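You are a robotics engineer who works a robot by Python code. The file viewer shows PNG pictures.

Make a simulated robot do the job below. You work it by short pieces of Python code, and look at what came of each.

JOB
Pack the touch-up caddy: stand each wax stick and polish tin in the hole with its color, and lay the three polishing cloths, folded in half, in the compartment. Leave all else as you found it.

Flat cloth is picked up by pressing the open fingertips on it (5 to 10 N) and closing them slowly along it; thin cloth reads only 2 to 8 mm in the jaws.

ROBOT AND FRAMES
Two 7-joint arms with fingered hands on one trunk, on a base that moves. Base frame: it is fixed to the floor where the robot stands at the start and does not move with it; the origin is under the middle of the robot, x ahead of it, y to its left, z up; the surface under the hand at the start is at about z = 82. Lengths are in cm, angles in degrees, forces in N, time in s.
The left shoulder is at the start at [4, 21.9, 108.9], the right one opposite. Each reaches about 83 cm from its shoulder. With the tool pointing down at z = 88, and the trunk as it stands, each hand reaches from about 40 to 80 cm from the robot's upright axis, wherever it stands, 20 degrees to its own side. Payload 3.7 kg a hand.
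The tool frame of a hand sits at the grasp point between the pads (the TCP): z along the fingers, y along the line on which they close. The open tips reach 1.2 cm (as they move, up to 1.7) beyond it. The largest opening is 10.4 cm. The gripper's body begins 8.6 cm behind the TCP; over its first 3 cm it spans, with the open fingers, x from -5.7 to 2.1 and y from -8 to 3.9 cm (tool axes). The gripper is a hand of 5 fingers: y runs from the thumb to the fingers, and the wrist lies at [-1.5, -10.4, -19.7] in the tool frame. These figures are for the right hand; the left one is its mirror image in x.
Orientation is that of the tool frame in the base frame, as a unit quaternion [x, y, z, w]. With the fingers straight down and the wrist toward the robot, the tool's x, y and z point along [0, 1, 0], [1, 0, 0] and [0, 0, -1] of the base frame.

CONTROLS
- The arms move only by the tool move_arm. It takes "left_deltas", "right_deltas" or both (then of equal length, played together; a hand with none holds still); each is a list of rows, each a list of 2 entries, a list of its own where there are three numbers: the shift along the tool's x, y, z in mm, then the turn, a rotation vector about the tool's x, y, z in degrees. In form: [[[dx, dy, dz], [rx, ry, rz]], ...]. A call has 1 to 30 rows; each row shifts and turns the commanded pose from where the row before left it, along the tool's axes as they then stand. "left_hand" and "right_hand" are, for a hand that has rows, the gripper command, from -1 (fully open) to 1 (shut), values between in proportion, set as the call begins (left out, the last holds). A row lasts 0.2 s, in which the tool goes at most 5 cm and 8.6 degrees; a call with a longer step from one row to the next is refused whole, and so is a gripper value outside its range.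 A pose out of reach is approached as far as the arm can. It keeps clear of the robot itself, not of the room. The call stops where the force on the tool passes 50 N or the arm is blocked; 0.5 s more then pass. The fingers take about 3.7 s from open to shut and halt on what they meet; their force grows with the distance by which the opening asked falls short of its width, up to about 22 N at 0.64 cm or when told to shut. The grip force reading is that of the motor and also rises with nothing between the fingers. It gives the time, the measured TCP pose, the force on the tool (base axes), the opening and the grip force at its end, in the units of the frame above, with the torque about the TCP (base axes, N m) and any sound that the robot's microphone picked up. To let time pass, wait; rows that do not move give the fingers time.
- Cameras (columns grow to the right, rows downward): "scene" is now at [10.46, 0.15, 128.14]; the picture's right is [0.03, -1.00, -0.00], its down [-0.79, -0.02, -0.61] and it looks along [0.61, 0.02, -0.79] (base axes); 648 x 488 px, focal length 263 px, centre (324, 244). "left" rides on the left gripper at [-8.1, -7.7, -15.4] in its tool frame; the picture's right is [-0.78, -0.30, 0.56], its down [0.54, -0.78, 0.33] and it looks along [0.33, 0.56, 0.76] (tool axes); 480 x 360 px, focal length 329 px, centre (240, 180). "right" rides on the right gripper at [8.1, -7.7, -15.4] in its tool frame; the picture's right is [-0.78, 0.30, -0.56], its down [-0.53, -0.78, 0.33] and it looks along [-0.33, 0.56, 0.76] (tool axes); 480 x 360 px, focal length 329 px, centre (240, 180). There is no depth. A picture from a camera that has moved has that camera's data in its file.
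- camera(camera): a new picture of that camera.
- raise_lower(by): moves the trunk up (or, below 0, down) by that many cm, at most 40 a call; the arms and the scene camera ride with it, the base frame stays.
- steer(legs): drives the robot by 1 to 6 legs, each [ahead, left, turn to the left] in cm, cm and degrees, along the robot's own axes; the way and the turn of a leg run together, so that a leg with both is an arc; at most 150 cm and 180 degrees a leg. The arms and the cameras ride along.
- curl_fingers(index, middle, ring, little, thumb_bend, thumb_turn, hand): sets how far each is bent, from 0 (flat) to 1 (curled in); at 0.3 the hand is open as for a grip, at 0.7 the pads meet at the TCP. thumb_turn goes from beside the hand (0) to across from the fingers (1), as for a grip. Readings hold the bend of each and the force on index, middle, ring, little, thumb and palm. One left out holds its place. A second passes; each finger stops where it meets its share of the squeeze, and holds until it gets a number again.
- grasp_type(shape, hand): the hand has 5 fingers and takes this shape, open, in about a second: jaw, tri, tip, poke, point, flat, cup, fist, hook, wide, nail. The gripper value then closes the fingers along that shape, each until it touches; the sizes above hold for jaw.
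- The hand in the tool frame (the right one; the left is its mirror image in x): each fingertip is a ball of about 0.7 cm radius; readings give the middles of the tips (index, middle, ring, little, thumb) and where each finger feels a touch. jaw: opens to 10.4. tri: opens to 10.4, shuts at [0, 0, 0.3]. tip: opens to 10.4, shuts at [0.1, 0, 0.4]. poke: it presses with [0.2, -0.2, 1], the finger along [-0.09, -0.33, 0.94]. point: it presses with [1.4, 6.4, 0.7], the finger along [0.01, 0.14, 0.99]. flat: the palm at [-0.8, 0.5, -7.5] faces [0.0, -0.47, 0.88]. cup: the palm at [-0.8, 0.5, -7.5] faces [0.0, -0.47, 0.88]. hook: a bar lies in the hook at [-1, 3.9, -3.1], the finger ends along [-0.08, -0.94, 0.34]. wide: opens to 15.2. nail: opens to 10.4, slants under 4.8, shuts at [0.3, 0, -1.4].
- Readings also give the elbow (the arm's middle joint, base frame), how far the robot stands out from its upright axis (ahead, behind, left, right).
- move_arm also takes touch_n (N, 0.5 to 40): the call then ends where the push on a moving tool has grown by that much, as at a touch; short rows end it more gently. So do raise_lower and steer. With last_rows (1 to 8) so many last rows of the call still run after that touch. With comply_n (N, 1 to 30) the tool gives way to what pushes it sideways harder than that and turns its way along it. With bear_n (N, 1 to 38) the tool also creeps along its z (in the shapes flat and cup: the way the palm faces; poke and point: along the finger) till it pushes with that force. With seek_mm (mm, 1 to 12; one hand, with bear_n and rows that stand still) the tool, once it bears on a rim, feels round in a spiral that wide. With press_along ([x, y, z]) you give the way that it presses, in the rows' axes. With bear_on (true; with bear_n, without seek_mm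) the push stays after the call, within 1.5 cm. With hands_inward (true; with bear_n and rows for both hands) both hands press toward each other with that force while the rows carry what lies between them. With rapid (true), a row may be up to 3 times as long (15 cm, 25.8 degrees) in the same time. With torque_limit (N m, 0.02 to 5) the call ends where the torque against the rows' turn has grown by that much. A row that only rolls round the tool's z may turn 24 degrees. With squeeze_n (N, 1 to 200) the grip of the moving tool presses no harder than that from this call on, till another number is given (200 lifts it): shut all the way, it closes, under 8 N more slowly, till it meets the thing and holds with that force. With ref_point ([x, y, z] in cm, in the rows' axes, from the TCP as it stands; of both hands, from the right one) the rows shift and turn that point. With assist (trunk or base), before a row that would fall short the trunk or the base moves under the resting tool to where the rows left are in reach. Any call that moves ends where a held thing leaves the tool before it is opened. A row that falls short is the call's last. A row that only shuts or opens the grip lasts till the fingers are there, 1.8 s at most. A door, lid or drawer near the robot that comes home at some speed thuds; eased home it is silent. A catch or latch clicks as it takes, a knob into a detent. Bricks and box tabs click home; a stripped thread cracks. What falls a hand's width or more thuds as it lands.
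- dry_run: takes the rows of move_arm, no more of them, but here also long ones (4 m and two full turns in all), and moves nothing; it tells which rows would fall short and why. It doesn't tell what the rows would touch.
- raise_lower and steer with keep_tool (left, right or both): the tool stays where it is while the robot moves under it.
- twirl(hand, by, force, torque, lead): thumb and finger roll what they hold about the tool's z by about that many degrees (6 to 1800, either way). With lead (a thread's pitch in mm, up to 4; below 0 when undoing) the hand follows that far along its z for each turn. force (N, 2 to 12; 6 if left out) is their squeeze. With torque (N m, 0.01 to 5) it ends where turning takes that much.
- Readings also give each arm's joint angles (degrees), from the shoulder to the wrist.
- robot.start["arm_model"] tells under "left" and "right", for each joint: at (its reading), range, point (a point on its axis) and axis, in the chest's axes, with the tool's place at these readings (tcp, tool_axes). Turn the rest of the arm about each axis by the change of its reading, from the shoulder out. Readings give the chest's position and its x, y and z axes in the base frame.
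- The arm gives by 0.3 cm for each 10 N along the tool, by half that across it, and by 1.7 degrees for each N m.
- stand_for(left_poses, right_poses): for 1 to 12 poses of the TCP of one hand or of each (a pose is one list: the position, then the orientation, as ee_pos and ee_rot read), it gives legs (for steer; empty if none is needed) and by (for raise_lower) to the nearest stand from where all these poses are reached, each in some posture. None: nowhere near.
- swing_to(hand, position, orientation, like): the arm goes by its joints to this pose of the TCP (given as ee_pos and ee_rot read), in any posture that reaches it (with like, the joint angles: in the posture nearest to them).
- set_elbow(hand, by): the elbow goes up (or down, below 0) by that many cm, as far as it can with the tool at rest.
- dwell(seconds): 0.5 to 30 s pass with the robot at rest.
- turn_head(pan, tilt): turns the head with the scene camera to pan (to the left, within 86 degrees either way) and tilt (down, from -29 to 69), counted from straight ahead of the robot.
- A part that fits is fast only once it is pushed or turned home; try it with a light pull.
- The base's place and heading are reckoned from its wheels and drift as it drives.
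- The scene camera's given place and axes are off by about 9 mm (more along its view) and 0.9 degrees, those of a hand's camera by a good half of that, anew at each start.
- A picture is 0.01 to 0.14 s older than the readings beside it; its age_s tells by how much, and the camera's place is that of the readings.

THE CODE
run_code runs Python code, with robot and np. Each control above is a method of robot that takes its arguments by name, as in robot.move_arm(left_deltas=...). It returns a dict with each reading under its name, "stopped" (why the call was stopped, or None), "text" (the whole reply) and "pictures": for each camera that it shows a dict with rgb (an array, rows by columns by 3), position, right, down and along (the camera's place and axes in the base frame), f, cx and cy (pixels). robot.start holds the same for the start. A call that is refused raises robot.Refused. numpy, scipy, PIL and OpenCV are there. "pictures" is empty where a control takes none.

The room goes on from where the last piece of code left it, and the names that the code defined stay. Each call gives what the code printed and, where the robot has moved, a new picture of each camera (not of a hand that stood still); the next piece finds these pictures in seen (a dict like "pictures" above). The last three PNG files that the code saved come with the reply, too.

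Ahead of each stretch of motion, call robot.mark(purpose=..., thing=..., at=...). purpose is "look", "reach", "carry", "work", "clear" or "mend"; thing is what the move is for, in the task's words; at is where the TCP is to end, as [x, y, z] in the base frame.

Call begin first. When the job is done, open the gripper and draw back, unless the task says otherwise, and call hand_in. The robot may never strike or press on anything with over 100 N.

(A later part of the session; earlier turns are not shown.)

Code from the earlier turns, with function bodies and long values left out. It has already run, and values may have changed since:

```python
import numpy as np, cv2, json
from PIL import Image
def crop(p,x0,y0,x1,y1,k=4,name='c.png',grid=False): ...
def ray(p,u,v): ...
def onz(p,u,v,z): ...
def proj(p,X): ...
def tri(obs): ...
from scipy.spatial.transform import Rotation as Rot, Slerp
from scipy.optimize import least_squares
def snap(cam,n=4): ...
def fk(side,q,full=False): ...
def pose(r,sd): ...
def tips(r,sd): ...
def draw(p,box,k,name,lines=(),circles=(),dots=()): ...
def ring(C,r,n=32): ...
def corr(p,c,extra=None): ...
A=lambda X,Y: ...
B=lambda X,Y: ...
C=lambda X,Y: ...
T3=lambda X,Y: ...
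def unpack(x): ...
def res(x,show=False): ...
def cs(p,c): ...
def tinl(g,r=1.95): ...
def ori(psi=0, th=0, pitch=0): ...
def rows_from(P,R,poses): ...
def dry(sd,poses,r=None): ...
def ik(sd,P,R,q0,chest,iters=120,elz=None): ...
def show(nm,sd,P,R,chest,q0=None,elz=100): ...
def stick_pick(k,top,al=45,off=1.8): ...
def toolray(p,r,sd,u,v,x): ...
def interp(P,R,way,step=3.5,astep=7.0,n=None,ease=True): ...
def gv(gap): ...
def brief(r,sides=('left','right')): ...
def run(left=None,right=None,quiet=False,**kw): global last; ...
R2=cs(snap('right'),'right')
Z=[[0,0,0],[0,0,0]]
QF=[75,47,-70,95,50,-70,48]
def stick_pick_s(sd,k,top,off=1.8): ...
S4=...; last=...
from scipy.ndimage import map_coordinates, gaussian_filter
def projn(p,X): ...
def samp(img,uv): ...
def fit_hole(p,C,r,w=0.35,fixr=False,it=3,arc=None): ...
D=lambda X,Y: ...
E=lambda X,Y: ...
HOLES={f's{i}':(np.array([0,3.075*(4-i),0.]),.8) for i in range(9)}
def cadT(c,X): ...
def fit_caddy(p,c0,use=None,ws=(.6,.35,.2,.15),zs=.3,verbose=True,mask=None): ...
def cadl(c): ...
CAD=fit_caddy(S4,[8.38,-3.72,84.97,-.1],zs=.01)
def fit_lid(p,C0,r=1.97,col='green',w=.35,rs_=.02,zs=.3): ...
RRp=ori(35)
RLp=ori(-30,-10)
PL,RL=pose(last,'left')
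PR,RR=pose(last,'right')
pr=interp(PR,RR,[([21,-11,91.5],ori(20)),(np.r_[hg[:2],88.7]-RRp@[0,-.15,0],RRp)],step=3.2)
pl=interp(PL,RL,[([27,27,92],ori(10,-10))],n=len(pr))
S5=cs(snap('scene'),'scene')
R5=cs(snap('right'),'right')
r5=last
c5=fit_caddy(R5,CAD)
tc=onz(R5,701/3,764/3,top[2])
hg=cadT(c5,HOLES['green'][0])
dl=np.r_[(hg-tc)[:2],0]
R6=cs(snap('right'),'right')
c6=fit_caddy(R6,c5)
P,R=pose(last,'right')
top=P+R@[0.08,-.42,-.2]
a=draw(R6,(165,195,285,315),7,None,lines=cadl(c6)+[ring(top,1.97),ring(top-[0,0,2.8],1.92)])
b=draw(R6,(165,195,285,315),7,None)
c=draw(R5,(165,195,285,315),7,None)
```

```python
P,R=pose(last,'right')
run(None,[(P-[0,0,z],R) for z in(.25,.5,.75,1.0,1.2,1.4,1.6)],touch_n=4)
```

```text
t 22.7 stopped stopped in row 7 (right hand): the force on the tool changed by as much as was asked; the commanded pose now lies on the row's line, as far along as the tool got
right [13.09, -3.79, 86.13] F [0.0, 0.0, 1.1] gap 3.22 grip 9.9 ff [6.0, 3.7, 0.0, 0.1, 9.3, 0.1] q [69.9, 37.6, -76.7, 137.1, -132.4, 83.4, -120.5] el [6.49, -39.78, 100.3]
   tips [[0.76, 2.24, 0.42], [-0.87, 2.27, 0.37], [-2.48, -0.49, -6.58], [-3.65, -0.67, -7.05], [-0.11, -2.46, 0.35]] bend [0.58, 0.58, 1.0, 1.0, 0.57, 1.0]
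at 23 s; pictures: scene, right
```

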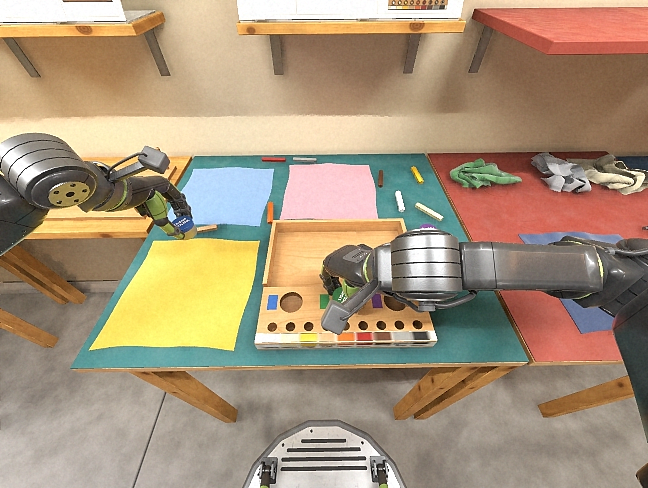

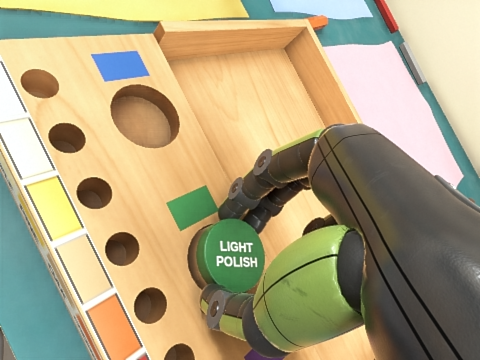

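```python
def grip(sd,v,n=1,**kw):
    global last
    last=robot.move_arm(**{sd+'_deltas':[Z]*n,sd+'_hand':v},**kw);brief(last,[sd]);return last
robot.mark(purpose="clear",thing="green polish tin",at=[13.1,-3.8,90])
grip('right',gv(5.6))
PL,RL=pose(last,'left');PR,RR=pose(last,'right')
hb=cadT(CAD,HOLES['blue'][0]);RRg=ori(20)
pr=interp(PR,RR,[(PR+[0,0,2.5],RR),([17,-8,91.5],ori(32)),([27,-20,90.5],ori(22)),([30.6,-24,88.2],RRg)],step=3.2)
pl=interp(PL,RL,[([19,15,91.5],ori(-15,-10)),(np.r_[hb[:2],88.7]-np.r_[(RLp@[0,-.2,0])[:2],0],RLp)],n=len(pr))
print(len(pr),len(pl),robot.dry_run(left_deltas=rows_from(PL,RL,pl),right_deltas=rows_from(PR,RR,pr))['text'])
robot.mark(purpose="carry",thing="blue polish tin (left); right hand reaches for the purple tin",at=list(pl[-1][0]))
run(pl,pr)
L7=cs(snap('left'),'left');R7=cs(snap('right'),'right');r7=last
c7=fit_caddy(L7,CAD,use=[k for k in HOLES if k!='green'])
P,R=pose(last,'left');top=P+R@[0,-.2,-.15]
a=draw(L7,(185,170,335,320),6,None,lines=cadl(c7)+[ring(top,2.0),ring(top-[0,0,2.8],1.97)])
pu=np.array([30.7,-24.0,84.95])
b=draw(R7,(135,175,285,325),6,None,lines=[ring(pu,2.0),ring(pu-[0,0,2.8],1.97)])
Image.fromarray(np.hstack([a,b])).save('a.png');print(top,cadT(c7,HOLES['blue'][0]))
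```

```text
t 24.6 stopped None
right [13.08, -3.79, 86.11] F [0.0, -0.1, 0.0] gap 5.66 grip 0.0 ff [0.1, 0.0, 0.0, 0.0, 0.0, 0.0] q [69.9, 37.6, -76.8, 137.1, -132.5, 83.4, -120.5] el [6.49, -39.78, 100.3]
   tips [[0.87, 3.46, 0.36], [-0.87, 3.5, 0.37], [-2.53, -0.74, -5.49], [-3.59, -0.78, -6.14], [-0.08, -3.6, 0.26]] bend [0.48, 0.49, 0.95, 0.96, 0.48, 1.0]
11 11 every row is in reach
left fingertips at the last pose, as now bent (base frame): [[14.7, 3.6, 88.4], [15.6, 5.1, 88.1], [14.7, 8.9, 94.8], [15.2, 10.0, 95.0], [11.0, 6.9, 88.4]]
right fingertips at the last pose, as now bent (base frame): [[33.5, -22.0, 87.9], [34.1, -23.7, 87.9], [30.7, -26.6, 93.7], [30.9, -27.7, 94.4], [27.1, -25.2, 87.9]]
t 28.0 stopped None
left [13.22, 5.56, 88.68] F [-0.1, 0.0, -0.1] gap 3.5 grip 10.1 ff [5.7, 4.4, 0.1, 0.0, 9.3, 0.0] q [58.9, 42.9, -58.8, 138.3, 55.1, -83.6, 57.2] el [3.41, 42.19, 97.21]
   tips [[-0.86, 2.35, 0.4], [0.92, 2.3, 0.37], [2.51, -0.4, -6.56], [3.71, -0.44, -7.07], [0.02, -2.54, 0.25]] bend [0.58, 0.58, 1.0, 1.0, 0.56, 1.0]
right [30.5, -24.06, 88.26] F [-0.1, 0.1, 0.0] gap 5.66 grip 0.1 ff [0.1, 0.0, 0.1, 0.0, 0.0, 0.0] q [70.7, 58.5, -66.5, 106.2, -114.0, 65.5, -152.7] el [-1.0, -48.0, 103.69]
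   tips [[0.87, 3.46, 0.36], [-0.87, 3.5, 0.37], [-2.53, -0.74, -5.49], [-3.59, -0.78, -6.14], [-0.08, -3.6, 0.26]] bend [0.48, 0.49, 0.95, 0.96, 0.48, 1.0]
caddy [ 9.03 -3.87 84.67 -0.08] dr 0.023 med 0.011 {'s0': 36, 's1': 33, 's2': 36, 's3': 36, 's4': 36, 's5': 36, 's6': 36, 's7': 15, 'blue': 19, 'purple': 64}
[13.06  5.68 88.83] [13.75  5.55 84.67]
at 28 s; pictures: scene, right, left, a.png
```

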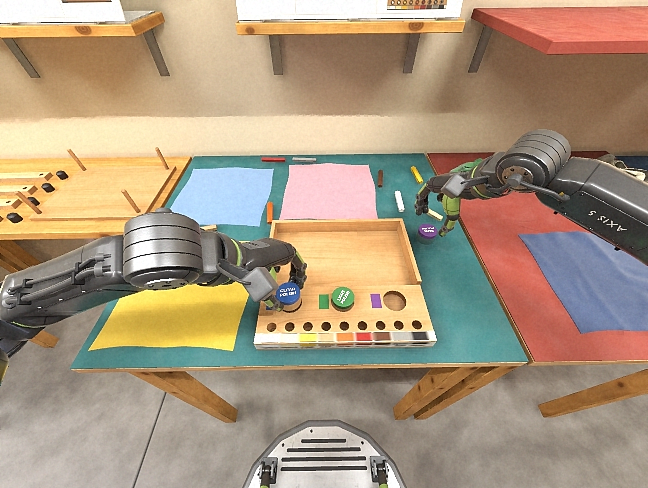

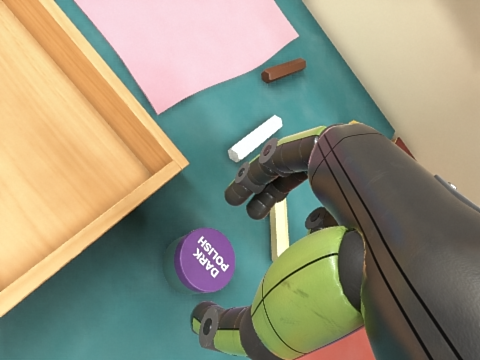

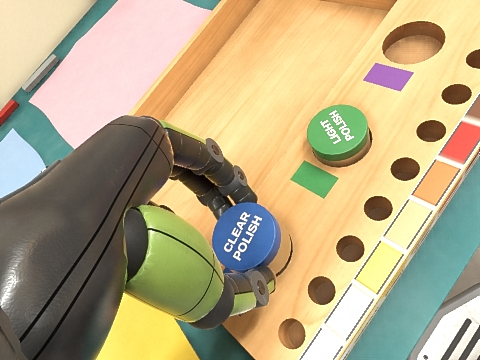

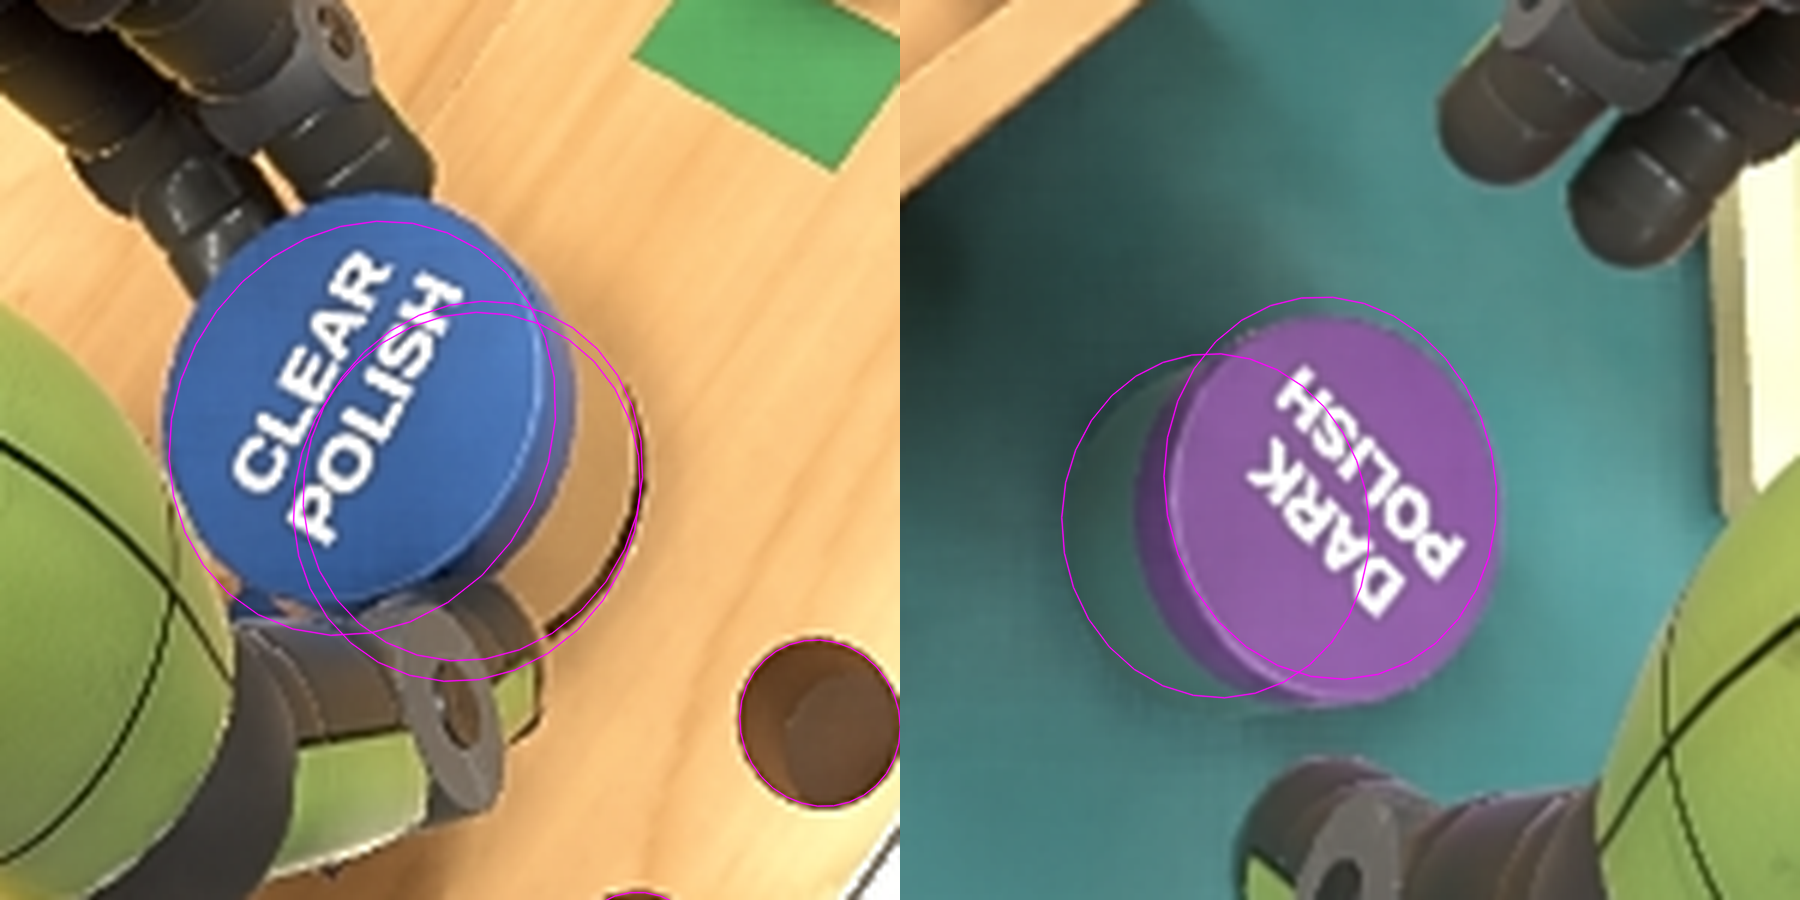

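```python
from scipy.spatial import ConvexHull
def hull2(uv):
    h=ConvexHull(uv);return uv[h.vertices],h.equations
def edge_pts(p,V,ref=None,w=5,tol=.09,ds=2.0,excl=None):
    img=p['rgb'].astype(float);H,W=img.shape[:2]
    poly,eq=hull2(projn(p,V));P2=np.vstack([poly,poly[:1]]);seg=np.linalg.norm(np.diff(P2,axis=0),axis=1);T=np.r_[0,np.cumsum(seg)]
    t=np.arange(0,T[-1],ds);i=np.clip(np.searchsorted(T,t,'right')-1,0,len(seg)-1);dv=np.diff(P2,axis=0)[i]/seg[i,None]
    Q=P2[i]+dv*(t-T[i])[:,None];N=np.stack([dv[:,1],-dv[:,0]],1);N*=np.sign(((Q-poly.mean(0))*N).sum(1))[:,None]
    ss=np.arange(-w-2,w+2.01,.25);uv=Q[:,None]+N[:,None]*ss[None,:,None];col=samp(img,uv)
    gr=np.linalg.norm(gaussian_filter(np.gradient(col,axis=1),(0,1.5,0)),axis=2)*4
    k=7;inn=np.roll(col,k,1);out=np.roll(col,-k,1)
    if ref is not None:
        good=ref(inn)&~ref(out) if callable(ref) else None
    else: good=np.ones(gr.shape,bool)
    sc=gr*good;sc[:,:8]=0;sc[:,-8:]=0
    sc=sc*np.exp(-.5*(ss/(w*1.2))**2)
    j=sc.argmax(1);ok=sc.max(1)>6
    win=np.abs(np.arange(len(ss))[None]-j[:,None])<=5;g2=np.clip(gr-.6*gr[np.arange(len(j)),j][:,None],0,None)*win
    so=(g2*ss).sum(1)/(g2.sum(1)+1e-9);E=Q+N*so[:,None]
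    ok&=(E[:,0]>3)&(E[:,0]<W-3)&(E[:,1]>3)&(E[:,1]<H-3)
    if excl is not None: ok&=~excl(E)
    return E[ok]
def hull_res(p,V,E):
    _,eq=hull2(projn(p,V));return (E@eq[:,:2].T+eq[:,2]).max(1)
def fit_model(views,model,x0,sig,ws=(6,3,2),fs=.5):
    """views: [(pic,ref,excl)]; model(x)->vertices"""
    x0=np.array(x0,float);x=x0.copy();sig=np.array(sig,float)
    for w in ws:
        Es=[edge_pts(p,model(x),ref,w,excl=ex_) for p,ref,ex_ in views]
        def f(x):
            V=model(x);r=np.concatenate([hull_res(v[0],V,E) for v,E in zip(views,Es) if len(E)])/fs
            return np.r_[np.sign(r)*np.sqrt(np.log1p(r*r)),(x-x0)/sig]
        so=least_squares(f,x,diff_step=None,x_scale=sig);x=so.x
    V=model(x);info=[(len(E),round(float(np.median(np.abs(hull_res(v[0],V,E)))),2) if len(E) else None) for v,E in zip(views,Es)]
    return x,Es,info
def chroma_ref(c,tol):
    c=np.array(c,float);c=c/c.sum()
    return lambda a: np.linalg.norm(a/(a.sum(-1,keepdims=True)+1e-6)-c,axis=-1)<tol
def lidV(x): return np.array(ring(x[:3]-[0,0,.05],x[3],48)[:-1]+ring(x[:3]-[0,0,x[4]],x[3],48)[:-1]+ring(x[:3],x[3]-.05,48)[:-1])
def showfit(p,V,E,k=6,pad=14,lines=()):
    uv=projn(p,V);x0,y0=np.maximum((uv.min(0)-pad).astype(int),0);x1,y1=np.minimum((uv.max(0)+pad).astype(int),p['rgb'].shape[1::-1])
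    a=draw(p,(x0,y0,x1,y1),k,None,lines=lines);poly,_=hull2(uv)
    cv2.polylines(a,[np.round((poly-[x0,y0])*k*16-8).astype(np.int32)],True,(0,255,255),1,cv2.LINE_AA,4)
    if E is not None:
        for e in E: cv2.circle(a,tuple(np.round((e-[x0,y0])*k).astype(int)),2,(255,0,0),-1)
    return a
def tile(ims,name):
    h=max(i.shape[0] for i in ims);a=np.hstack([np.pad(i,((0,h-i.shape[0]),(0,6),(0,0))) for i in ims])
    im=Image.fromarray(a);sc=min(1,1800/a.shape[1],1400/a.shape[0])
    im.resize((int(a.shape[1]*sc),int(a.shape[0]*sc)),Image.LANCZOS).save(name)
def fit_tin(p,C,zs=.25,r=2.0):
    ref=np.median(samp(p['rgb'].astype(float),projn(p,np.array(ring(C,1.6)))),0)
    x,Es,info=fit_model([(p,chroma_ref(ref,.09),None)],lidV,np.r_[C,r,.8],[1,1,zs,.01,.1]);print('tin',x,info)
    return x,showfit(p,lidV(x),Es[0])
xg,a1=fit_tin(R2,np.array([58.9,-22.65,84.95]),.01,1.98)
xb,a2=fit_tin(L7,onz(L7,244,236.3,88.8));xp,a3=fit_tin(R7,onz(R7,207.7,260.3,84.95))
P6=pose(r5,'right');x5,a4=fit_tin(R5,np.array([12.65,-3.85,89.]));print(P6[1].T@(x5[:3]-P6[0]))
P,R=pose(last,'left');print(R.T@(xb[:3]-P))
tile([a1,a2,a3,a4],'a.png')
```

```text
tin [ 58.98 -22.67  84.95   2.01   0.88] [(96, 0.14)]
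tin [13.42  5.51 88.76  2.    0.16] [(102, 0.26)]
tin [ 30.52 -24.16  85.1    2.     0.84] [(100, 0.08)]
tin [12.73 -3.85 89.04  2.    0.92] [(96, 0.15)]
[ 0.02 -0.31 -0.25]
[ 0.04  0.2  -0.09]
at 28 s; pictures: a.png
```

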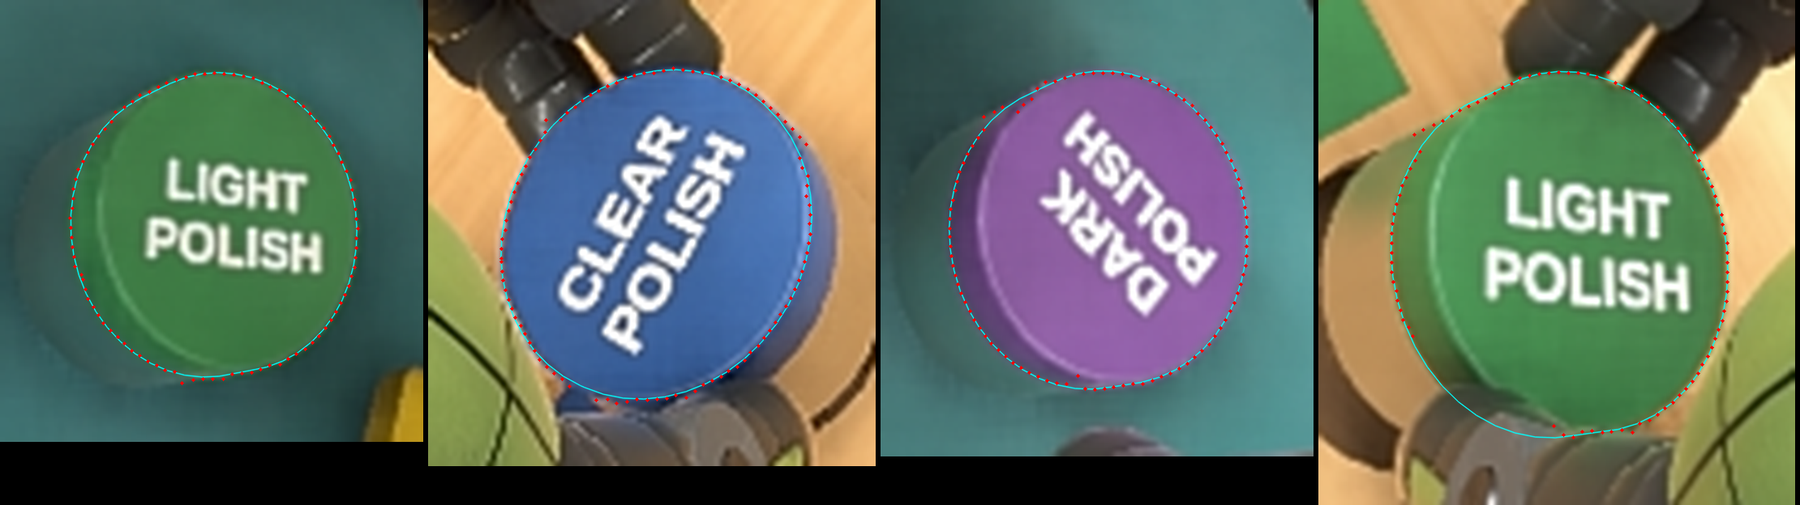

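```python
PL,RL=pose(last,'left');PR,RR=pose(last,'right')
dl=np.r_[(cadT(c7,HOLES['blue'][0])-xb[:3])[:2],0];print(dl)
tr=np.array([30.55,-24.17,84.72])-np.r_[(RRg@[0,-.2,0])[:2],0]
zs=[.35,.7,1.0,1.2,1.4,1.65,1.9,2.2,2.5,2.7,2.9,3.1]
pl=[(PL+dl-[0,0,z],RLp) for z in zs]
pr=[(PR+(tr-PR)*[1,1,0]*min(1,(i+1)/2)+(tr-PR)*[0,0,1]*min(1,(i+1)/8),RRg) for i in range(len(zs))]
robot.mark(purpose="carry",thing="blue polish tin",at=list(PL+dl-[0,0,2.8]))
run(pl,pr,touch_n=4)
```

```text
[0.33 0.03 0.  ]
t 30.8 stopped stopped in row 11 (left hand): the force on the tool changed by as much as was asked; the commanded pose now lies on the row's line, as far along as the tool got
left [13.6, 5.61, 86.27] F [0.2, 0.2, 1.6] gap 3.19 grip 9.9 ff [5.1, 5.3, 0.0, 0.1, 8.9, 0.0] q [55.2, 43.8, -60.8, 137.5, 50.2, -80.5, 55.7] el [2.4, 42.6, 95.99]
   tips [[-0.94, 2.29, 0.39], [0.92, 2.3, 0.37], [2.51, -0.4, -6.56], [3.71, -0.44, -7.07], [0.06, -2.63, 0.31]] bend [0.57, 0.58, 1.0, 1.0, 0.57, 1.0]
right [30.75, -24.0, 84.72] F [0.0, -0.2, 0.0] gap 5.66 grip 0.1 ff [0.1, 0.0, 0.0, 0.1, 0.0, 0.0] q [67.1, 57.8, -68.2, 104.8, -117.3, 61.5, -153.0] el [-1.11, -47.79, 102.41]
   tips [[0.87, 3.46, 0.36], [-0.87, 3.5, 0.37], [-2.53, -0.74, -5.49], [-3.59, -0.78, -6.14], [-0.08, -3.6, 0.26]] bend [0.48, 0.49, 0.95, 0.96, 0.48, 1.0]
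at 31 s; pictures: scene, right, left
```

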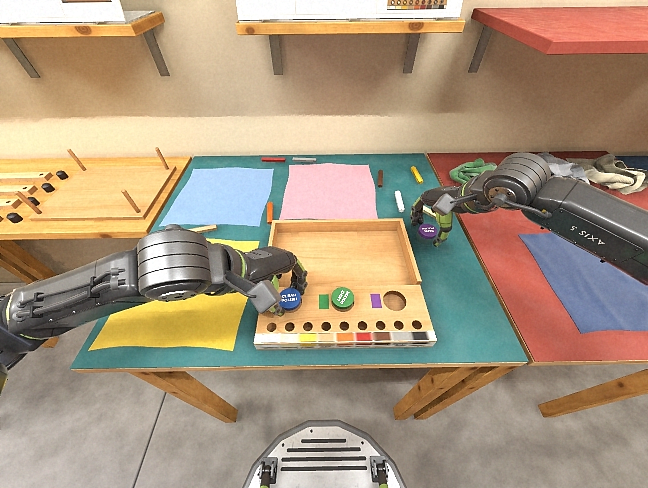

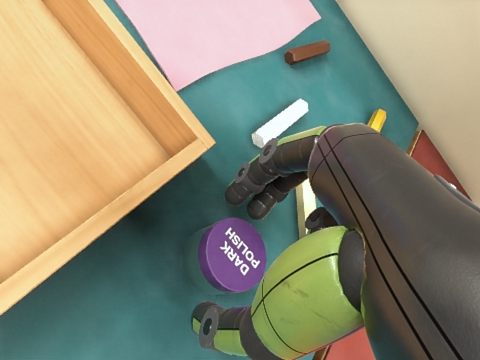

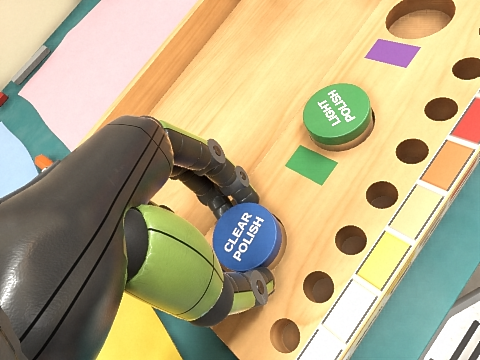

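```python
robot.mark(purpose="reach",thing="purple polish tin (right); left lets go of the blue tin",at=last['right_ee_pos'])
last=robot.move_arm(left_deltas=[Z],right_deltas=[Z],left_hand=gv(5.6),right_hand=1,squeeze_n=10);brief(last)
MOUNT={}
for sd,p in(('left',L7),('right',R7)):
    P,R=pose(r7,sd);MOUNT[sd]=(R.T@(p['position']-P),R.T@np.array([p['right'],p['down'],p['along']]).T)
def vcam(sd,P,R):
    o,M=MOUNT[sd];M=R@M
    return dict(position=P+R@o,right=M[:,0],down=M[:,1],along=M[:,2],f=328.6,cx=240.,cy=180.)
ch=np.array(last['chest position'])
for Pp,o in[([20,21,93],(-70,0,25)),([18,21,92],(-75,0,30)),([17,20,92],(-65,-10,30)),([20,20,91],(-75,-10,35))]:
    v=vcam('left',np.array(Pp,float),ori(*o));print(Pp,o,v['position'],[np.round(proj(v,cadT(CAD,HOLES[k][0]+[0,0,z]))) for k in('s0','s4','s8') for z in(0,8)])
    show('park','left',Pp,ori(*o),ch,last['left_joint angles'])
```

```text
t 32.5 stopped None
left [13.6, 5.57, 86.25] F [0.6, -0.2, 0.9] gap 5.66 grip 0.1 ff [0.0, 0.7, 0.1, 0.0, 0.1, 0.0] q [55.2, 43.7, -60.8, 137.5, 50.2, -80.5, 55.8] el [2.4, 42.48, 95.9]
   tips [[-0.93, 3.47, 0.34], [0.8, 3.62, 0.39], [2.47, -0.71, -5.52], [3.56, -0.9, -6.16], [-0.06, -3.55, 0.3]] bend [0.49, 0.48, 0.95, 0.96, 0.48, 1.0]
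right [30.74, -24.01, 84.72] F [-0.1, -0.2, 0.0] gap 3.22 grip 10.0 ff [4.8, 4.8, 0.1, 0.0, 9.9, 0.1] q [67.1, 57.8, -68.2, 104.8, -117.3, 61.5, -152.9] el [-1.11, -47.79, 102.41]
   tips [[0.9, 2.1, 0.45], [-1.0, 2.18, 0.41], [-2.41, -0.67, -6.03], [-3.55, -0.78, -6.65], [-0.01, -2.6, 0.38]] bend [0.59, 0.58, 0.98, 0.99, 0.56, 1.0]
[20, 21, 93] (-70, 0, 25) [  7.83  31.15 103.89] [array([472., 124.]), array([432.,  32.]), array([443.,  47.]), array([411., -28.]), array([426.,   2.]), array([400., -62.])]
park       err 0.0 0.0 q [ 32  68 -25 112 118 -57 -46] elbow [-10.  51.  99.] wrist [ 15.  38. 106.]
[18, 21, 92] (-75, 0, 30) [  6.53  33.04 101.65] [array([427., 136.]), array([379.,  51.]), array([404.,  74.]), array([368.,   8.]), array([391.,  38.]), array([362., -17.])]
park       err 0.0 0.0 q [ 23  69 -19 112 127 -58 -59] elbow [-12.  51.  99.] wrist [ 15.  40. 104.]
[17, 20, 92] (-65, -10, 30) [  5.94  31.58 102.64] [array([426., 174.]), array([394.,  84.]), array([417., 102.]), array([393.,  29.]), array([411.,  60.]), array([392.,  -1.])]
park       err 0.0 0.0 q [ 20  70 -18 114 126 -54 -48] elbow [-13.  52.  99.] wrist [ 14.  39. 103.]
[20, 20, 91] (-75, -10, 35) [ 10.9   34.16 100.28] [array([439., 158.]), array([405.,  64.]), array([407., 107.]), array([381.,  38.]), array([389.,  78.]), array([368.,  24.])]
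park       err 0.0 0.0 q [ 36  63 -34  99 136 -65 -64] elbow [-8. 50. 97.] wrist [ 20.  40. 101.]
at 33 s; pictures: scene, right, left
```

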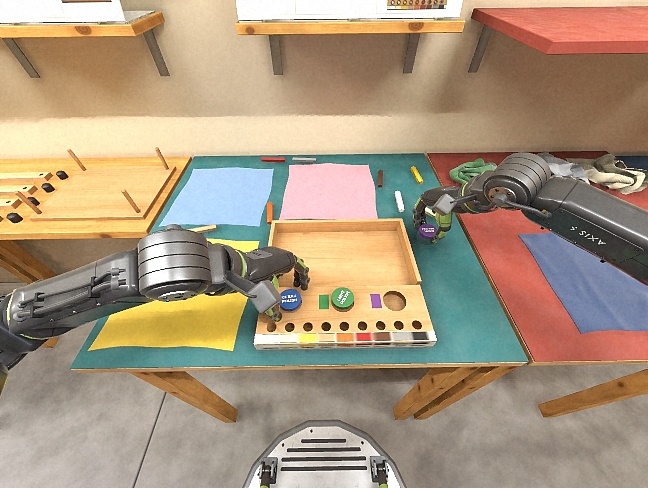

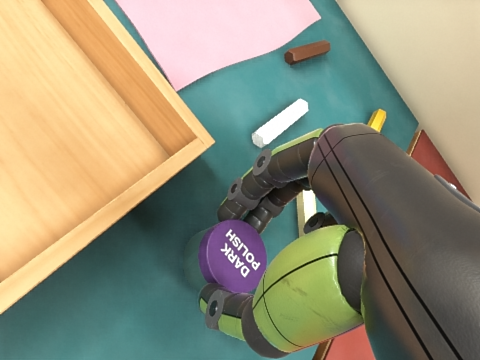

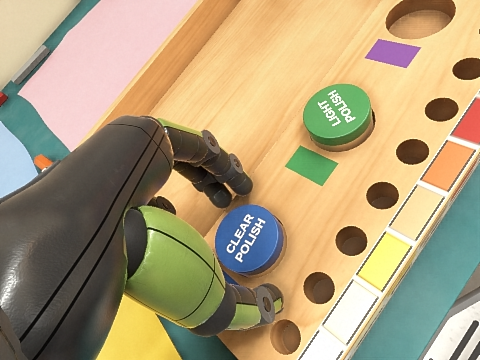

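```python
PARK=(np.array([22,19,91.5]),ori(-72,-25,30))
v=vcam('left',*PARK);print(v['position'],[np.round(proj(v,cadT(CAD,HOLES[k][0]+[0,0,z]))) for k in('s0','s4','s8') for z in(0,8)])
show('park','left',*PARK,ch,last['left_joint angles'])
PL,RL=pose(last,'left');PR,RR=pose(last,'right')
hp=cadT(c6,HOLES['purple'][0]);RRp=ori(40)
pr=interp(PR,RR,[(PR+[0,0,3],RR),([26,-21.5,90.5],ori(26)),([17,-15.5,90.3],ori(37)),(np.r_[hp[:2],88.5]-RRp@[0,-.4,0],RRp)],step=3.2)
pl=interp(PL,RL,[(PL+[0,0,2.5],RL),([16,10,91],ori(-45,-15,8)),PARK],n=len(pr))
if len(pl)>len(pr): pr=interp(PR,RR,[(PR+[0,0,3],RR),([26,-21.5,90.5],ori(26)),([17,-15.5,90.3],ori(37)),(np.r_[hp[:2],88.5]-RRp@[0,-.4,0],RRp)],n=len(pl))
d=robot.dry_run(left_deltas=rows_from(PL,RL,pl),right_deltas=rows_from(PR,RR,pr));print(len(pr),len(pl),d['text'])
if d['text'].startswith('every row'):
    robot.mark(purpose="carry",thing="purple polish tin",at=list(pr[-1][0]))
    run(pl,pr)
    R8=cs(snap('right'),'right');L8=cs(snap('left'),'left');r8=last
    c8=fit_caddy(R8,c6,use=[k for k in HOLES if k not in('green','blue')])
    P,R=pose(last,'right');xp,a1=fit_tin(R8,P+R@[0,-.4,-.3]);print(R.T@(xp[:3]-P),cadT(c8,HOLES['purple'][0]))
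    tile([a1,draw(R8,(150,180,300,330),5,None,lines=cadl(c8)+[ring(xp[:3]-[0,0,2.8],2.0)])],'a.png')
```

```text
[ 16.62  33.6  102.8 ] [array([438., 191.]), array([435.,  99.]), array([397., 134.]), array([391.,  65.]), array([374., 103.]), array([367.,  47.])]
park       err 0.0 0.0 q [ 51  55 -45  85 135 -77 -53] elbow [-2. 47. 98.] wrist [ 26.  39. 101.]
10 10 every row is in reach
left fingertips at the last pose, as now bent (base frame): [[21.9, 15.8, 93.2], [23.6, 15.9, 92.6], [25.5, 23.0, 94.6], [26.6, 23.5, 94.5], [20.9, 21.8, 89.4]]
right fingertips at the last pose, as now bent (base frame): [[14.1, -11.1, 88.1], [15.4, -12.3, 88.1], [14.1, -15.5, 94.5], [14.8, -16.4, 95.1], [11.1, -14.8, 88.2]]
t 35.7 stopped None
left [21.95, 19.07, 91.44] F [-0.2, 0.0, 0.1] gap 5.63 grip 0.0 ff [0.0, 0.0, 0.1, 0.0, 0.0, 0.0] q [45.4, 52.2, -36.1, 85.9, 130.5, -79.7, -49.8] el [-2.29, 46.19, 95.79]
   tips [[-0.93, 3.47, 0.34], [0.91, 3.5, 0.48], [2.48, -0.74, -5.47], [3.56, -0.9, -6.16], [-0.06, -3.55, 0.3]] bend [0.49, 0.48, 0.95, 0.96, 0.48, 1.0]
right [13.06, -13.15, 88.44] F [0.1, -0.3, -0.6] gap 3.22 grip 9.8 ff [4.7, 4.7, 0.0, 0.0, 9.8, 0.0] q [67.4, 60.7, -66.7, 141.2, -117.3, 71.2, -140.7] el [-2.29, -48.69, 103.11]
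   tips [[0.9, 2.1, 0.45], [-1.0, 2.18, 0.41], [-2.4, -0.54, -6.6], [-3.65, -0.56, -7.09], [-0.01, -2.6, 0.38]] bend [0.59, 0.58, 1.0, 1.0, 0.56, 1.0]
caddy [ 8.04 -4.   84.96  0.03] dr 0.023 med 0.009 {'s1': 7, 's3': 13, 's4': 34, 's5': 36, 's6': 36, 's7': 36, 's8': 21, 'purple': 31}
tin [ 12.95 -13.46  88.68   2.     0.88] [(108, 0.23)]
[-0.17 -0.28 -0.24] [ 12.74 -13.42  84.96]
at 36 s; pictures: scene, right, left, a.png
```

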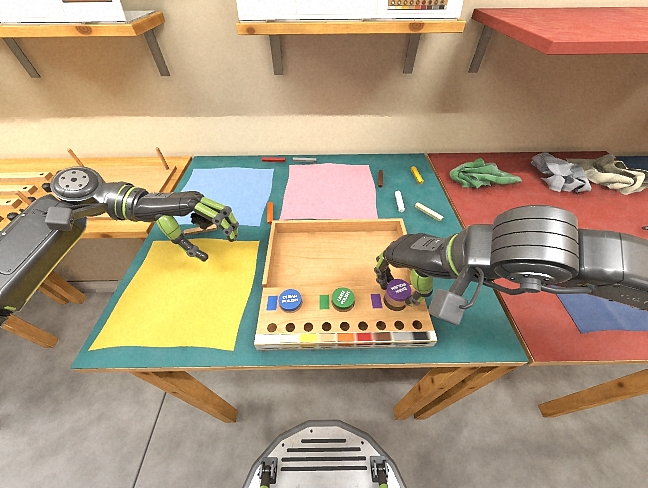

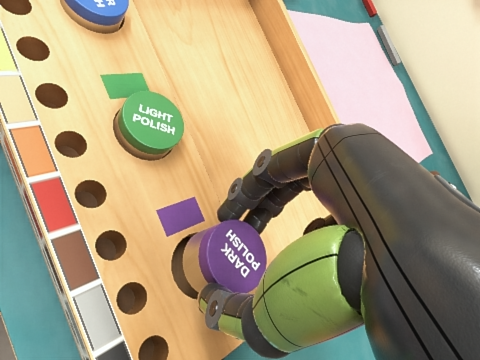

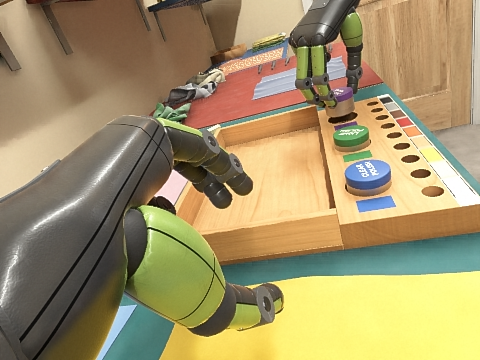

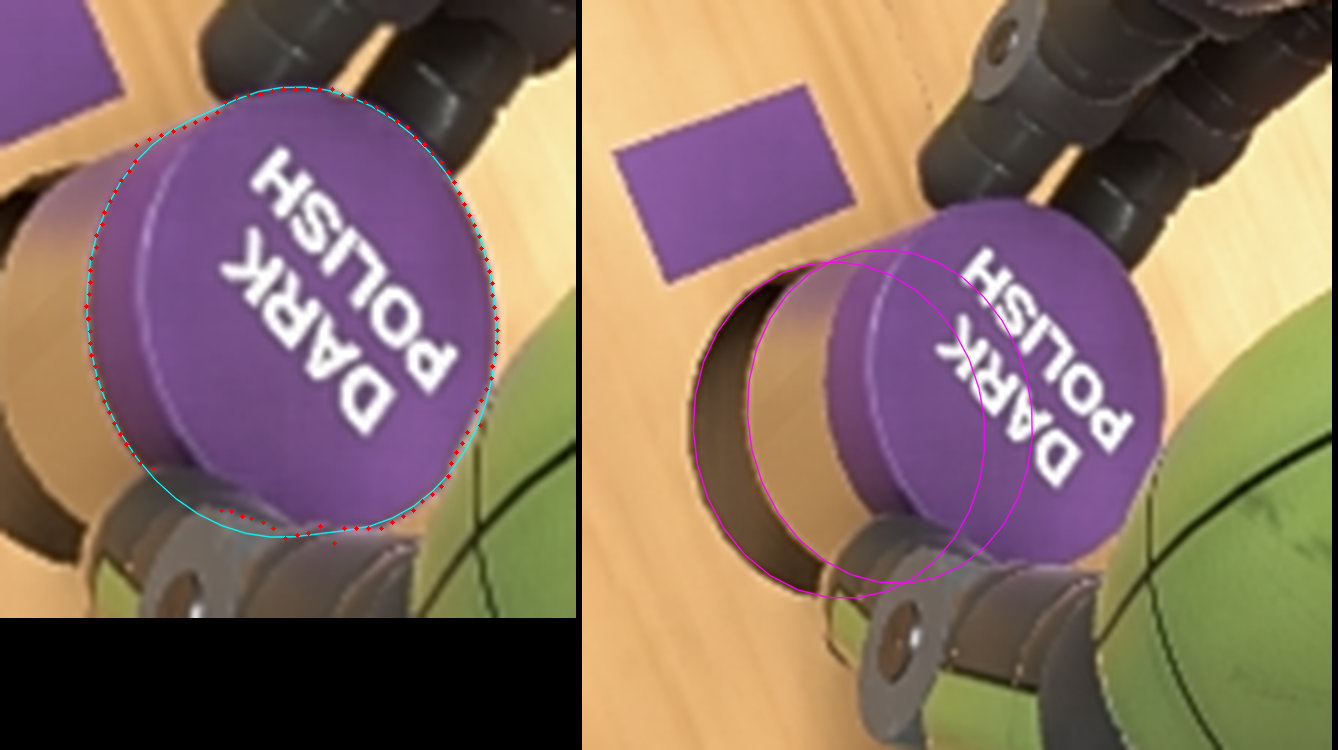

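```python
PR,RR=pose(last,'right')
dl=np.r_[(cadT(c8,HOLES['purple'][0])-xp[:3])[:2],0];print(dl)
robot.mark(purpose="carry",thing="purple polish tin",at=list(PR+dl-[0,0,2.4]))
run(None,[(PR+dl-[0,0,z],RR) for z in[.25,.55,.8,1.0,1.25,1.5,1.8,2.05,2.25,2.45,2.65,2.85]],touch_n=4)
```

```text
[-0.21  0.05  0.  ]
t 38.6 stopped stopped in row 12 (right hand): the force on the tool changed by as much as was asked; the commanded pose now lies on the row's line, as far along as the tool got
right [12.91, -13.05, 86.1] F [0.1, -0.5, 1.0] gap 3.22 grip 10.2 ff [4.9, 4.9, 0.1, 0.0, 10.2, 0.1] q [63.7, 60.9, -68.8, 141.1, -122.5, 69.0, -140.5] el [-2.81, -48.7, 102.01]
   tips [[0.9, 2.1, 0.45], [-1.0, 2.18, 0.41], [-2.4, -0.54, -6.6], [-3.65, -0.56, -7.09], [-0.01, -2.6, 0.38]] bend [0.59, 0.58, 1.0, 1.0, 0.56, 1.0]
at 39 s; pictures: scene, right
```

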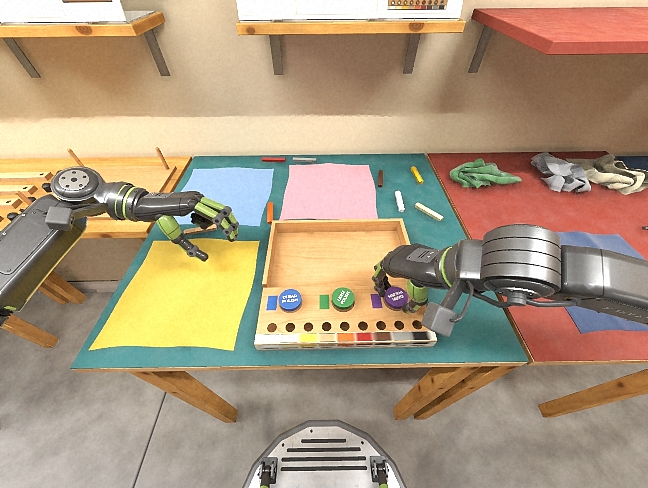

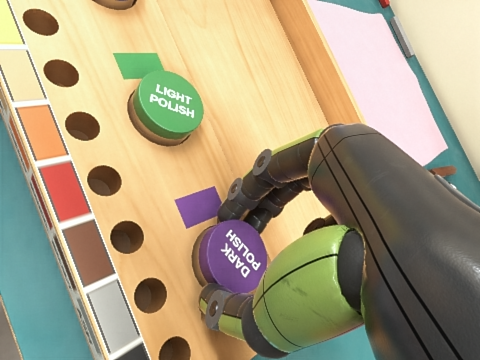

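```python
robot.mark(purpose="clear",thing="purple polish tin",at=[22,-17,99])
grip('right',gv(5.2))
PR,RR=pose(last,'right');ch=np.array(last['chest position'])
q0=np.array(last['right_joint angles'])
def jpath(sd,qa,qb,n=12):
    sg=1 if sd=='right' else -1
    for t in np.linspace(0,1,n+1):
        q=qa+(qb-qa)*t;P,M,pt,ax=fk(sd,q,True);P=P+ch
        print(round(t,2),np.round(q),'tcp',np.round(P),'cam',np.round(P+M@[8.1*sg,-7.7,-15.4]),'wr',np.round(pt[5]+ch),'z',M[:,2])
qa=show('a','right',[26,-14,97],ori(35,10,20),ch,q0,elz=102)
Pw,psw=stick_pick_s('right','white',1,1.6)
qb=show('b','right',Pw+[-2,0,12],ori(psw,-45),ch,QF,elz=101)
jpath('right',qa,qb)
```

```text
t 40.1 stopped None
right [12.9, -13.05, 86.07] F [0.0, -0.3, -0.1] gap 5.21 grip 0.0 ff [0.1, 0.1, 0.0, 0.0, 0.0, 0.1] q [63.6, 60.9, -68.8, 141.1, -122.6, 68.9, -140.4] el [-2.81, -48.7, 102.01]
   tips [[0.85, 3.32, 0.29], [-0.9, 3.33, 0.32], [-2.53, -0.74, -5.7], [-3.59, -0.8, -6.18], [0.01, -3.41, 0.23]] bend [0.5, 0.5, 0.96, 0.96, 0.51, 1.0]
a          err 0.0 0.0 q [  67   62  -57  120 -104   49 -157] elbow [ -3. -49. 103.] wrist [ 15. -27. 111.]
b          err 0.0 0.0 q [ 65  49 -52  92  83 -53 -68] elbow [  2. -45. 101.] wrist [ 26. -30. 110.]
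0.0 [  67.   62.  -57.  120. -104.   49. -157.] tcp [ 26. -14.  97.] cam [ 12. -17. 110.] wr [ 15. -27. 111.] z [ 0.18  0.34 -0.93]
0.08 [  66.   61.  -56.  117.  -88.   41. -149.] tcp [ 24. -10. 101.] cam [ 14. -18. 114.] wr [ 16. -28. 111.] z [-0.    0.64 -0.77]
0.17 [  66.   60.  -56.  115.  -73.   32. -142.] tcp [ 24.  -7. 106.] cam [ 16. -19. 118.] wr [ 17. -28. 111.] z [-0.14  0.87 -0.47]
0.25 [  66.   59.  -56.  113.  -57.   23. -135.] tcp [ 25.  -7. 112.] cam [ 19. -23. 121.] wr [ 18. -28. 111.] z [-0.18  0.98 -0.1 ]
0.33 [  66.   58.  -55.  111.  -42.   15. -127.] tcp [ 27.  -8. 117.] cam [ 23. -26. 121.] wr [ 19. -28. 111.] z [-0.12  0.95  0.27]
0.42 [  66.   57.  -55.  108.  -26.    6. -120.] tcp [ 31. -11. 120.] cam [ 26. -30. 120.] wr [ 20. -29. 111.] z [0.04 0.81 0.59]
0.5 [  66.   56.  -54.  106.  -11.   -2. -113.] tcp [ 36. -15. 122.] cam [ 29. -33. 117.] wr [ 21. -29. 111.] z [0.27 0.57 0.77]
0.58 [  66.   55.  -54.  104.    5.  -11. -105.] tcp [ 40. -20. 120.] cam [ 31. -35. 112.] wr [ 22. -29. 111.] z [0.53 0.3  0.79]
0.67 [ 66.  54. -54. 102.  20. -19. -98.] tcp [ 44. -23. 116.] cam [ 32. -35. 107.] wr [ 23. -29. 111.] z [0.77 0.05 0.64]
0.75 [ 66.  53. -53.  99.  36. -28. -91.] tcp [ 45. -25. 111.] cam [ 30. -34. 103.] wr [ 24. -30. 110.] z [ 0.93 -0.13  0.35]
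0.83 [ 65.  52. -53.  97.  51. -36. -83.] tcp [ 45. -25. 104.] cam [ 28. -32. 100.] wr [ 24. -30. 110.] z [ 0.98 -0.2  -0.02]
0.92 [ 65.  50. -53.  95.  67. -45. -76.] tcp [ 43. -23.  99.] cam [ 25. -29.  99.] wr [ 25. -30. 110.] z [ 0.9  -0.17 -0.4 ]
1.0 [ 65.  49. -52.  92.  83. -53. -68.] tcp [ 40. -21.  95.] cam [ 22. -27. 100.] wr [ 26. -30. 110.] z [ 0.71 -0.04 -0.71]
at 40 s; pictures: scene, right
```

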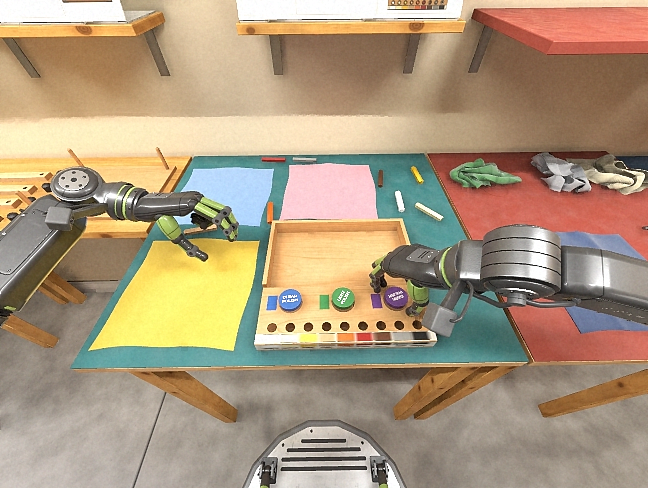

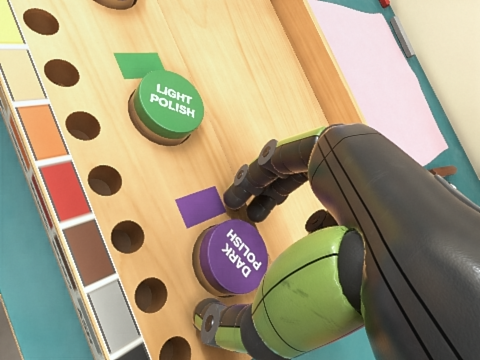

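```python
print('red shelf corner',onz(S4,551,39,117.8),onz(S4,551,53,115.8),onz(S4,475,9,117.8))
qa=show('a','right',[24,-8,93],ori(35,15,35),ch,q0,elz=101)
qb=show('b','right',[38.5,-18,90],ori(psw,-45,0),ch,QF,elz=100)
jpath('right',qa,qb)
```

```text
red shelf corner [ 38.68 -35.06 117.8 ] [ 39.71 -36.96 115.8 ] [ 65.75 -34.28 117.8 ]
a          err 0.0 0.0 q [  57   62  -66  127 -137   25 -134] elbow [ -4. -49. 101.] wrist [ 12. -24. 102.]
b          err 0.0 0.0 q [ 63  50 -59  96  77 -45 -63] elbow [  2. -45. 100.] wrist [ 25. -28. 105.]
0.0 [  57.   62.  -66.  127. -137.   25. -134.] tcp [24. -8. 93.] cam [  9. -14. 102.] wr [ 12. -24. 102.] z [ 0.31  0.53 -0.79]
0.08 [  57.   61.  -65.  124. -119.   19. -128.] tcp [23. -6. 95.] cam [ 10. -15. 107.] wr [ 13. -25. 102.] z [ 0.09  0.75 -0.65]
0.17 [  58.   60.  -65.  122. -101.   13. -122.] tcp [23. -4. 99.] cam [ 13. -17. 110.] wr [ 14. -25. 103.] z [-0.05  0.92 -0.39]
0.25 [  58.   59.  -64.  119.  -83.    7. -116.] tcp [ 24.  -4. 104.] cam [ 17. -20. 112.] wr [ 16. -25. 103.] z [-0.09  0.99 -0.07]
0.33 [  59.   58.  -64.  116.  -66.    1. -110.] tcp [ 27.  -6. 108.] cam [ 21. -23. 113.] wr [ 17. -25. 103.] z [-0.02  0.96  0.27]
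0.42 [  59.   57.  -63.  114.  -48.   -5. -105.] tcp [ 31.  -9. 110.] cam [ 25. -27. 111.] wr [ 18. -26. 103.] z [0.15 0.83 0.54]
0.5 [ 60.  56. -63. 111. -30. -10. -99.] tcp [ 35. -12. 111.] cam [ 28. -30. 108.] wr [ 19. -26. 104.] z [0.38 0.62 0.69]
0.58 [ 60.  55. -62. 109. -12. -16. -93.] tcp [ 39. -16. 110.] cam [ 29. -32. 104.] wr [ 20. -26. 104.] z [0.62 0.37 0.7 ]
0.67 [ 61.  54. -61. 106.   6. -22. -87.] tcp [ 42. -19. 107.] cam [ 30. -32. 100.] wr [ 21. -26. 104.] z [0.83 0.12 0.55]
0.75 [ 61.  53. -61. 104.  24. -28. -81.] tcp [ 44. -21. 102.] cam [ 28. -31.  97.] wr [ 22. -27. 104.] z [ 0.96 -0.07  0.28]
0.83 [ 62.  52. -60. 101.  42. -34. -75.] tcp [ 44. -22.  97.] cam [ 26. -29.  94.] wr [ 23. -27. 105.] z [ 0.98 -0.17 -0.06]
0.92 [ 62.  51. -60.  99.  59. -40. -69.] tcp [ 42. -21.  93.] cam [ 24. -27.  94.] wr [ 24. -27. 105.] z [ 0.9  -0.16 -0.41]
1.0 [ 63.  50. -59.  96.  77. -45. -63.] tcp [ 38. -18.  90.] cam [ 21. -25.  95.] wr [ 25. -28. 105.] z [ 0.71 -0.04 -0.71]
at 40 s; pictures: none, as the robot has not moved
```

```python
PR,RR=pose(last,'right')
pr=interp(PR,RR,[(PR+[0,0,2.6],RR),([18,-11,92],ori(38,6,14)),([24,-8,93.5],ori(35,15,35))],step=3.2)
d=dry('right',pr);print(len(pr),d['text'])
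robot.mark(purpose="reach",thing="white wax stick",at=[38.5,-18,91])
if d['text'].startswith('every row'):
    run(None,pr)
    last=robot.grasp_type(shape='tip',hand='right');brief(last,['right'])
    try:
        last=robot.swing_to(hand='right',position=[38.5,-18,91],orientation=list(Rot.from_matrix(ori(psw,-45)).as_quat()),like=list(map(float,qb)));brief(last,['right'])
    except robot.Refused as e: print('refused',e)
```

```text
7 every row is in reach
right fingertips at the last pose, as now bent (base frame): [[25.7, -5.7, 95.3], [26.9, -6.9, 94.9], [23.5, -13.2, 97.1], [24.0, -14.3, 97.2], [21.8, -9.5, 91.3]]
t 42.0 stopped None
right [23.99, -8.09, 93.52] F [-0.1, -0.3, -0.4] gap 5.21 grip 0.0 ff [0.0, 0.1, 0.0, 0.0, 0.0, 0.1] q [51.9, 60.6, -58.3, 127.1, -131.5, 28.1, -140.7] el [-4.31, -48.72, 99.2]
   tips [[0.85, 3.32, 0.29], [-0.9, 3.33, 0.32], [-2.47, -0.74, -5.68], [-3.59, -0.8, -6.18], [0.01, -3.41, 0.23]] bend [0.5, 0.5, 0.95, 0.96, 0.51, 1.0]
t 43.0 stopped None
right [23.97, -8.07, 93.47] F [-0.3, -0.3, -0.4] gap 9.27 grip 0.0 ff [0.0, 0.0, 0.0, 0.0, 0.1, 0.0] q [51.8, 60.5, -58.2, 127.1, -131.5, 28.3, -140.6] el [-4.31, -48.72, 99.2]
   tips [[0.06, 5.84, 0.29], [-0.9, -0.34, -4.17], [-2.47, -0.74, -5.68], [-3.59, -0.8, -6.18], [0.04, -5.95, 0.21]] bend [0.31, 0.9, 0.95, 0.96, 0.34, 0.98]
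t 48.5 stopped None
right [38.57, -17.95, 91.0] F [0.0, -0.4, -0.2] gap 9.27 grip 0.0 ff [0.0, 0.0, 0.0, 0.0, 0.0, 0.1] q [62.6, 48.7, -56.4, 96.6, 76.3, -48.1, -62.6] el [1.9, -44.68, 99.8]
   tips [[0.01, 5.84, 0.26], [-0.91, -0.46, -4.69], [-2.47, -0.74, -5.68], [-3.59, -0.8, -6.18], [-0.04, -5.99, 0.11]] bend [0.31, 0.93, 0.95, 0.96, 0.34, 0.97]
at 49 s; pictures: scene, right
```

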